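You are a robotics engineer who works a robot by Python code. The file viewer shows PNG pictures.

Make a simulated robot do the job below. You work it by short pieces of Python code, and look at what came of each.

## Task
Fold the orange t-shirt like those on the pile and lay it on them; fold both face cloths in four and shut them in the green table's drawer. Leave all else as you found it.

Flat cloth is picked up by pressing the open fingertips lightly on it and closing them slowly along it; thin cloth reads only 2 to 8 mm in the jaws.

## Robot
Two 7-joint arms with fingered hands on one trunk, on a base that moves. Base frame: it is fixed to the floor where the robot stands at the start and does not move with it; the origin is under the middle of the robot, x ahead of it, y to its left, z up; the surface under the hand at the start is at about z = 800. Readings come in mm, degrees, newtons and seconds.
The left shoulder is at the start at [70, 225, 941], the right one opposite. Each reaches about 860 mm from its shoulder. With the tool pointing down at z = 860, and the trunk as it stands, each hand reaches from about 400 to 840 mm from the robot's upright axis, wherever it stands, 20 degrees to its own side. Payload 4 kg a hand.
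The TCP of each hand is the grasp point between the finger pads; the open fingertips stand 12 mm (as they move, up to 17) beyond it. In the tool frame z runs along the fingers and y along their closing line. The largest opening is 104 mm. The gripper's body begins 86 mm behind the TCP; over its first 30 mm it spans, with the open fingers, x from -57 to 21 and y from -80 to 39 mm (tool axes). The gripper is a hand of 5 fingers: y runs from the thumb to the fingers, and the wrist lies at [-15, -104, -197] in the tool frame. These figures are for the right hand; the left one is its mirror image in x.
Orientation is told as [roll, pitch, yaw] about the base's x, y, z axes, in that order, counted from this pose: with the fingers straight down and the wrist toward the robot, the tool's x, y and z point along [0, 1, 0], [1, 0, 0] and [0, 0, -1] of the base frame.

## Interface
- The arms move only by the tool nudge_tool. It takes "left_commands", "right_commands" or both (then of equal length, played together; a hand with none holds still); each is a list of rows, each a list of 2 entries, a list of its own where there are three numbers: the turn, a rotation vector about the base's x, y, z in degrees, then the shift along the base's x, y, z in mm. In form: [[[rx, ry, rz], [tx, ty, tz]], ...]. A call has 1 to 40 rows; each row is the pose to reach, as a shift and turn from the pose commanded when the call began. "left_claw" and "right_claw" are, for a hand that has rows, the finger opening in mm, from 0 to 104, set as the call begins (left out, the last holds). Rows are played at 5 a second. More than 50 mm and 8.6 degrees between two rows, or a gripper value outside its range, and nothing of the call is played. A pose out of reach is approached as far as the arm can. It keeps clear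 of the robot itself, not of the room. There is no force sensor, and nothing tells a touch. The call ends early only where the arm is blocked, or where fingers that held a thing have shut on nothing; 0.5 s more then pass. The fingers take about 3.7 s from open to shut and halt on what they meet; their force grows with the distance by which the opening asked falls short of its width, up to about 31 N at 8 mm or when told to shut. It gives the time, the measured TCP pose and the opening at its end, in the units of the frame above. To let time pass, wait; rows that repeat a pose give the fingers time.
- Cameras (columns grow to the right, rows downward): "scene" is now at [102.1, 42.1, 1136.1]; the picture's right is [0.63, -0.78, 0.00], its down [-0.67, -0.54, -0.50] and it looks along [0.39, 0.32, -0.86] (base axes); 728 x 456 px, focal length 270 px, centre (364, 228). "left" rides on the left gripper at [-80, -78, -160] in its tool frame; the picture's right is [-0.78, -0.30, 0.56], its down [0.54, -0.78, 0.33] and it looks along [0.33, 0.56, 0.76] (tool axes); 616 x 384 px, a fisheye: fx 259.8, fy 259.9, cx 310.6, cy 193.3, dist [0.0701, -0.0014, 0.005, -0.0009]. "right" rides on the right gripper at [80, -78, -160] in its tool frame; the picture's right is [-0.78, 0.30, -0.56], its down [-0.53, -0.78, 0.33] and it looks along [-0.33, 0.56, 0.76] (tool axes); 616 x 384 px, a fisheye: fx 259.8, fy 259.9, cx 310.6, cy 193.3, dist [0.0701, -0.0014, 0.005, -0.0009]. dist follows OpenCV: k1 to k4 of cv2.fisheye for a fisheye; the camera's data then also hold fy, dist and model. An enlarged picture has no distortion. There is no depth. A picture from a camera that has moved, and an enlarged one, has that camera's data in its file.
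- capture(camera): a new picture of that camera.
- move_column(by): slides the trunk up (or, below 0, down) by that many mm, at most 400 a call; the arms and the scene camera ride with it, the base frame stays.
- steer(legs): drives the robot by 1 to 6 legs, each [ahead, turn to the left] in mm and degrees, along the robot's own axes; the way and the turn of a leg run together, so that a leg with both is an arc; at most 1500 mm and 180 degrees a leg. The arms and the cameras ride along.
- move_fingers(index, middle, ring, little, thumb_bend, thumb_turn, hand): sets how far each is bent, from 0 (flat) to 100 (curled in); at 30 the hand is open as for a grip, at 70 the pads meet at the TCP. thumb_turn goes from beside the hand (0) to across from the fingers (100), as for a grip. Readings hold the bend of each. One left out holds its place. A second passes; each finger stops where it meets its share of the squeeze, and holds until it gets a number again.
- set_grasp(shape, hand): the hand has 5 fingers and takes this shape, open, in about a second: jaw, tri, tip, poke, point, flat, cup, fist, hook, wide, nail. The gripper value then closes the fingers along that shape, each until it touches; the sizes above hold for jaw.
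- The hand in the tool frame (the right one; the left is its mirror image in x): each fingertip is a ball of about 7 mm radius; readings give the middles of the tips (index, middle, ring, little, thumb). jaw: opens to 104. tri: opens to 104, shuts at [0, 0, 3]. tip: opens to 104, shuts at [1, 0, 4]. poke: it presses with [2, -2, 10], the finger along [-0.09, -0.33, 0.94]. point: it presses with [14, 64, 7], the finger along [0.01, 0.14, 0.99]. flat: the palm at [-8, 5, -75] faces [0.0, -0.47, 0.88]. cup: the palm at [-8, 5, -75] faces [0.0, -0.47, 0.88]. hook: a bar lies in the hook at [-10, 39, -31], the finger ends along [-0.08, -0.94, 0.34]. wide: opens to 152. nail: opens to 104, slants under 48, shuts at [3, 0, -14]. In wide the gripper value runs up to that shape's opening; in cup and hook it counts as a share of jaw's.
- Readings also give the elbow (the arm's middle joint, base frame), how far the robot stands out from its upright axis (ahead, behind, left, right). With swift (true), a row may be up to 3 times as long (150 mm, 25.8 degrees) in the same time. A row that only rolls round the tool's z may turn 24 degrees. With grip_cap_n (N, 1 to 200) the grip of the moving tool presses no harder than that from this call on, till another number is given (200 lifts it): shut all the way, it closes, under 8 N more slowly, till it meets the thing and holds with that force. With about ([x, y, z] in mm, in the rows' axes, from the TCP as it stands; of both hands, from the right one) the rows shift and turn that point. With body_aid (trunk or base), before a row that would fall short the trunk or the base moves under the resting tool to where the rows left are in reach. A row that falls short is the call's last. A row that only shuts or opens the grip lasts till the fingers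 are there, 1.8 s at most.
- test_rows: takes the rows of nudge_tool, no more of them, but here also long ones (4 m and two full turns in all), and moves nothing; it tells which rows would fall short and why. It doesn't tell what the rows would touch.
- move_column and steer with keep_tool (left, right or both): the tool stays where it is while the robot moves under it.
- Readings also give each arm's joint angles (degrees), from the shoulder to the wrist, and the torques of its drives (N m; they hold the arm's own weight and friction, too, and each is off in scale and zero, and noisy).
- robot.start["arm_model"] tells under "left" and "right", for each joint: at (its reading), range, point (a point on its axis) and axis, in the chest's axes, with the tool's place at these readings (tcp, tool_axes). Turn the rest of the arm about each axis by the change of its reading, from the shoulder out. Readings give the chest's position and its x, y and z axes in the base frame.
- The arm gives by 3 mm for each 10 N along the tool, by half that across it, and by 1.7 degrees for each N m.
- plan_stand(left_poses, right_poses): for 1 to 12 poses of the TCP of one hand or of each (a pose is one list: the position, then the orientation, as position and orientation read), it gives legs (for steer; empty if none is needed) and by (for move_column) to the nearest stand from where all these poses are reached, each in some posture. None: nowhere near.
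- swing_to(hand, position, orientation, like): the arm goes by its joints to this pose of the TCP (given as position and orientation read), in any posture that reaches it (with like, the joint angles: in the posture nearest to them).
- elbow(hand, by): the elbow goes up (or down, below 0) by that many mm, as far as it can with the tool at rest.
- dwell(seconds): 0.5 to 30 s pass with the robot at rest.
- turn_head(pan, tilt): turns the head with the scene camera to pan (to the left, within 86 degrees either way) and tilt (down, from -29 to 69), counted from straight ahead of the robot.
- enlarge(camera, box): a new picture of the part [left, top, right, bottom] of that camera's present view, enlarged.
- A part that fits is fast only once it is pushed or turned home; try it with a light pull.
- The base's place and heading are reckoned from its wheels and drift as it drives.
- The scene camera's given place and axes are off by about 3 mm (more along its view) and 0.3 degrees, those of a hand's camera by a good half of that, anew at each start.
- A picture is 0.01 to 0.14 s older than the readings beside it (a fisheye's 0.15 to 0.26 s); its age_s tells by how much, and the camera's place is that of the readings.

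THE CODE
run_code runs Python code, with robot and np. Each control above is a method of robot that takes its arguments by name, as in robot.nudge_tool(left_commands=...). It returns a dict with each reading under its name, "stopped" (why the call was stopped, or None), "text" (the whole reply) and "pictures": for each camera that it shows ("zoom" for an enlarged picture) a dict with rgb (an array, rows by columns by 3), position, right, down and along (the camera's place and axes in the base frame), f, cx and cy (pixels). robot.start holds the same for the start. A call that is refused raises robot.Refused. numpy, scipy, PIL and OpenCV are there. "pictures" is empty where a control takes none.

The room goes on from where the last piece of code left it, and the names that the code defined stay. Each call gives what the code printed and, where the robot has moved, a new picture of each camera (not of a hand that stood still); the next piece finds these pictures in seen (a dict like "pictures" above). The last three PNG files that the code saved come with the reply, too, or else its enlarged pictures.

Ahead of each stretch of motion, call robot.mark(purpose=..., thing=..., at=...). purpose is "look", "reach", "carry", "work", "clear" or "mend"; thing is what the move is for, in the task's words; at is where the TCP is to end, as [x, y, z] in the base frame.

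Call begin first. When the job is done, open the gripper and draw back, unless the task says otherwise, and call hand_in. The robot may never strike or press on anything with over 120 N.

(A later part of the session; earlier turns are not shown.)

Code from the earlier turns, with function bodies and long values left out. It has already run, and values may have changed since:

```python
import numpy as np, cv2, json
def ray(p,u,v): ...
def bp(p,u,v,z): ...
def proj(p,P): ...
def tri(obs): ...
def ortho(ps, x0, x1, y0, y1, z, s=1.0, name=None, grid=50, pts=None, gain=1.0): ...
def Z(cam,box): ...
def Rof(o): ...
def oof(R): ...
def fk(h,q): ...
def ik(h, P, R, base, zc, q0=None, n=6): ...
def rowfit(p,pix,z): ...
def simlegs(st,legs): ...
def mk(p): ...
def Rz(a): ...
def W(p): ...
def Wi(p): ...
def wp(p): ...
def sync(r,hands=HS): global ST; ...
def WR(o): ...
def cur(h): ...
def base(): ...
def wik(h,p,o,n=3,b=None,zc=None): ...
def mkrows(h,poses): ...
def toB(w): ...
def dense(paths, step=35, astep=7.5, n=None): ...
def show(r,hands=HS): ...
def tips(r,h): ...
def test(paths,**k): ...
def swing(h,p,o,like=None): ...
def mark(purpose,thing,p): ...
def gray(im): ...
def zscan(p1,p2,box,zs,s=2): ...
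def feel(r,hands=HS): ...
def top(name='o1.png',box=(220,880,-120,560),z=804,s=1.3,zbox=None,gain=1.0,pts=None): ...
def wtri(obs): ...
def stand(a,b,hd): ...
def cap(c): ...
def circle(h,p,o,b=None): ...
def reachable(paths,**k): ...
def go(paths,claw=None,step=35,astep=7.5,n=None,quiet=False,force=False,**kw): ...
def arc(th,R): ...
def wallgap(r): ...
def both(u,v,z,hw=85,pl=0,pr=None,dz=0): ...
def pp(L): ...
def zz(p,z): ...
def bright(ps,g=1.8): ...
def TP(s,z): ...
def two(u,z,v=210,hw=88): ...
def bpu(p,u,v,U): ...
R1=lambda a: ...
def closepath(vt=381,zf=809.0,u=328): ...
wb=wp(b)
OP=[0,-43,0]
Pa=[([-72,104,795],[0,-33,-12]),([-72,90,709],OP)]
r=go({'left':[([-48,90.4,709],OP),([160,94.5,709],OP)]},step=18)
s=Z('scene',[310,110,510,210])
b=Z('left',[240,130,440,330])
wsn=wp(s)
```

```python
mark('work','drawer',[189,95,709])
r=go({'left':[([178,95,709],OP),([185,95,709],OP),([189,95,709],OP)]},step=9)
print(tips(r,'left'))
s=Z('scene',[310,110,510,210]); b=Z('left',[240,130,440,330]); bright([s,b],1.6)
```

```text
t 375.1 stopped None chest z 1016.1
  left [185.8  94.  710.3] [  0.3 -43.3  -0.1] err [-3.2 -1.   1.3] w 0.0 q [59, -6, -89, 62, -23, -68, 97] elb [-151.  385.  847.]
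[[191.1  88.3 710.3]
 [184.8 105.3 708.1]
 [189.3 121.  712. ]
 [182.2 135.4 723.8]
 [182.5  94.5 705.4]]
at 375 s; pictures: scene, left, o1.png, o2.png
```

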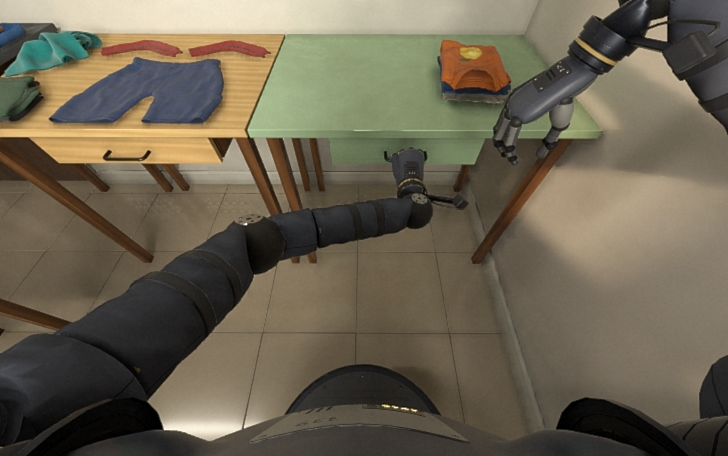

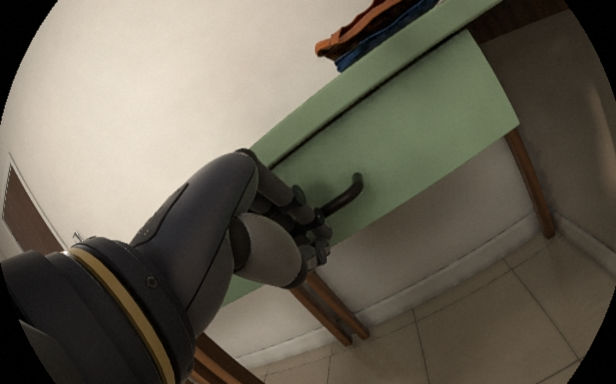

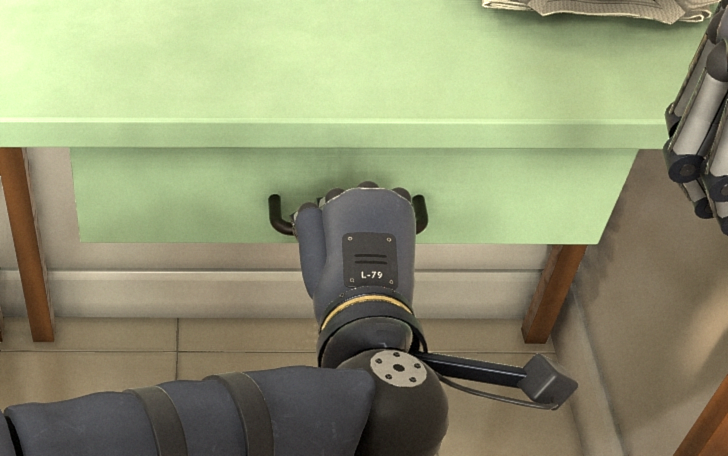

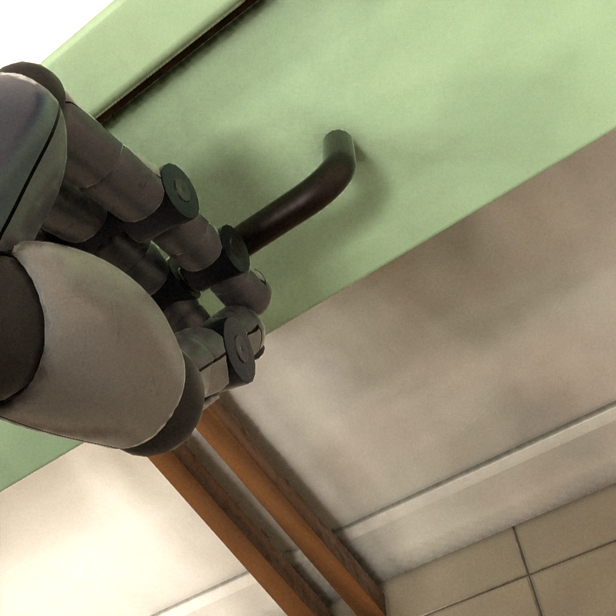

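```python
print('post', wtri([(s,419,200),(b,338,141)]))
s_old=s
r=go({'left':[([193,95,709],OP)]},n=1)
print(tips(r,'left'))
s=Z('scene',[310,110,510,210])
import cv2
g0=cv2.cvtColor(s_old['rgb'],cv2.COLOR_RGB2GRAY).astype(float); g1=cv2.cvtColor(s['rgb'],cv2.COLOR_RGB2GRAY).astype(float)
def edge(g,x0,x1,y0,y1):
    p=g[y0:y1,x0:x1].mean(1); d=np.abs(np.diff(p)); k=d.argmax(); w=d[k-2:k+3]; return y0+0.5+(np.arange(k-2,k+3)*w).sum()/w.sum()
for g in (g0,g1): print(edge(g,120,240,225,258), edge(g,120,240,108,132), edge(g,120,240,135,160))
print(s_old['position'], s['position'])
```

```text
post ([238.0, 50.8, 720.5], [2.1, 2.1])
t 375.7 stopped None chest z 1016.1
  left [187.5  94.1 711. ] [  0.2 -43.4   0.1] err [-5.5 -0.9  2. ] w 0.0 q [59, -6, -89, 61, -24, -67, 97] elb [-152.  383.  848.]
[[192.9  88.4 711. ]
 [184.7 105.2 708.1]
 [188.8 121.5 713.1]
 [183.8 135.5 724.4]
 [183.7  92.9 704.9]]
241.82857142857142 122.1767703862661 146.70805369127515
241.74249422632795 122.64490588586794 146.90178372352284
[-412.8  116.5 1216.8] [-414.1  116.5 1217. ]
at 376 s; pictures: scene, 646_zoom.png
```

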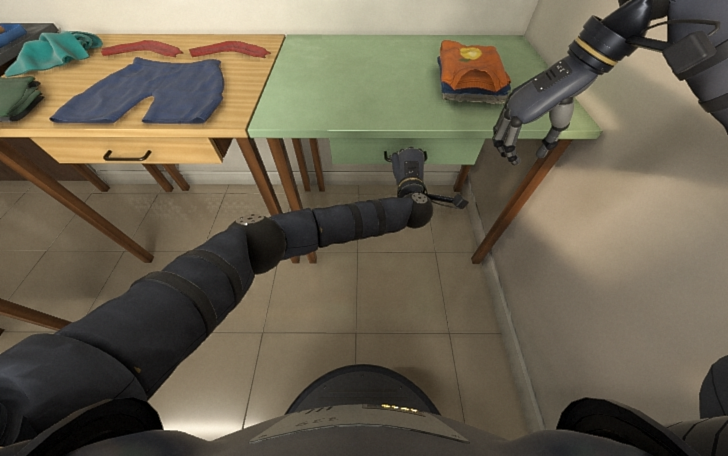

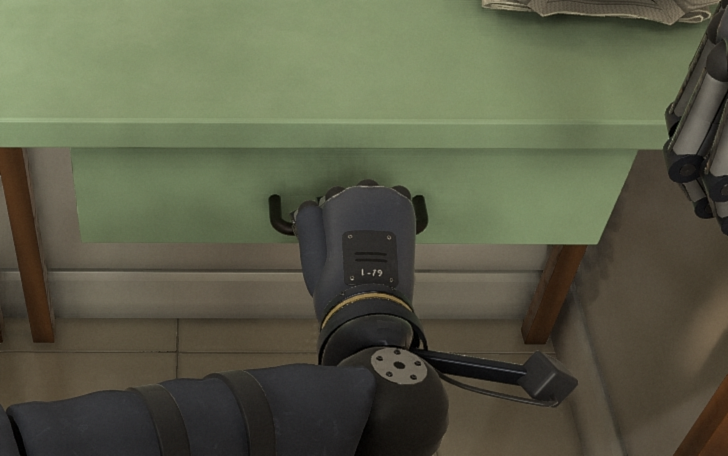

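```python
mark('clear','drawer',[20,150,770])
r=go({'left':[([120,97,722],OP),([20,150,770],[0,-35,-5])]},claw={'left':60})
s=Z('scene',[310,110,510,210]); s2=Z('scene',[415,25,535,115]); s3=Z('scene',[0,10,310,180])
bright([s,s2,s3],1.15)
```

```text
t 377.7 stopped None chest z 1015.3
  left [ 20.7 149.6 769.7] [ -0.2 -35.   -5. ] err [ 0.7 -0.4 -0.3] w 59.0 q [58, 13, -88, 114, -13, -94, 84] elb [-156.  492.  842.]
at 378 s; pictures: scene, left, o1.png, o2.png, o3.png
```

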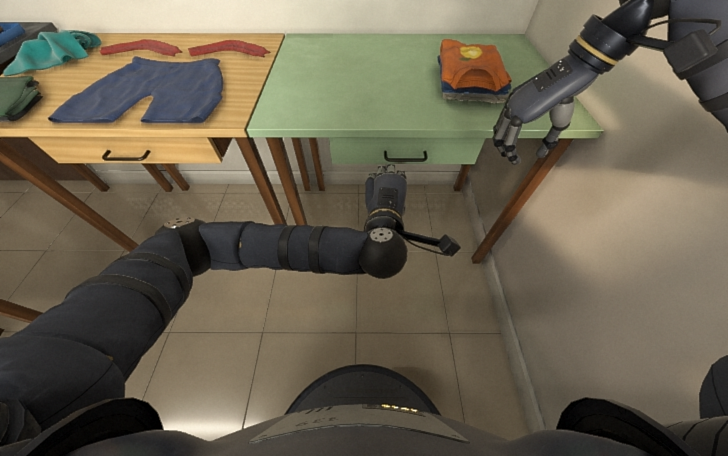

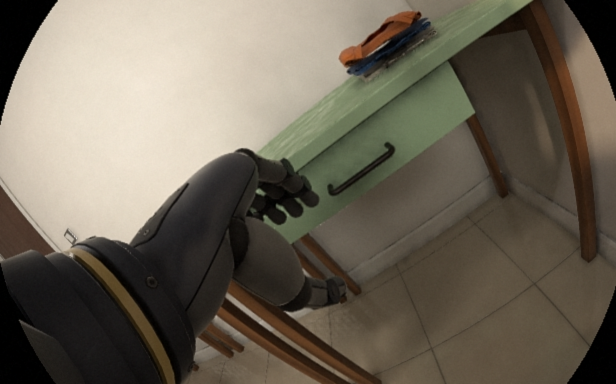

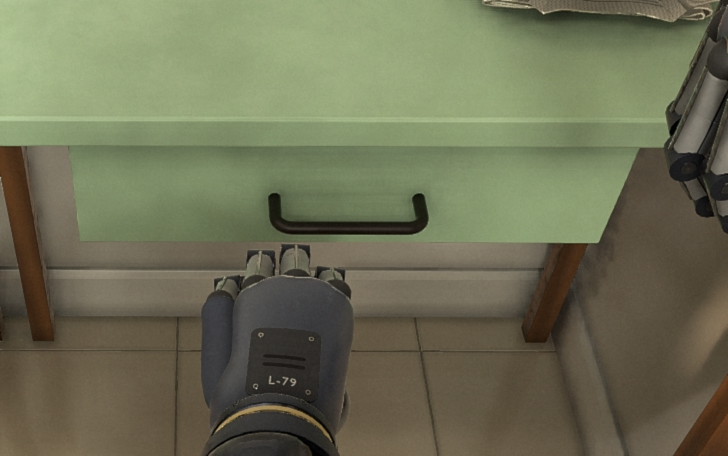

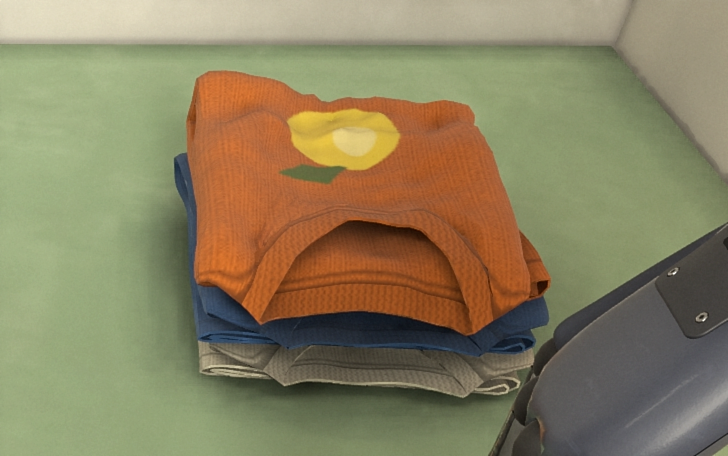

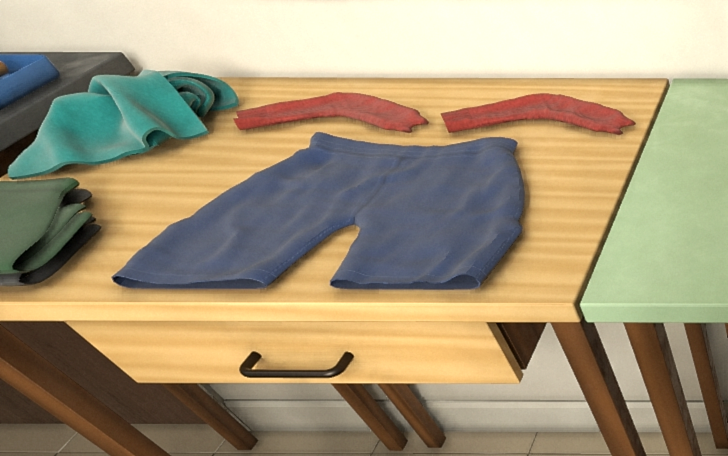

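Request:
hand_in()

```text
Handed in.
```

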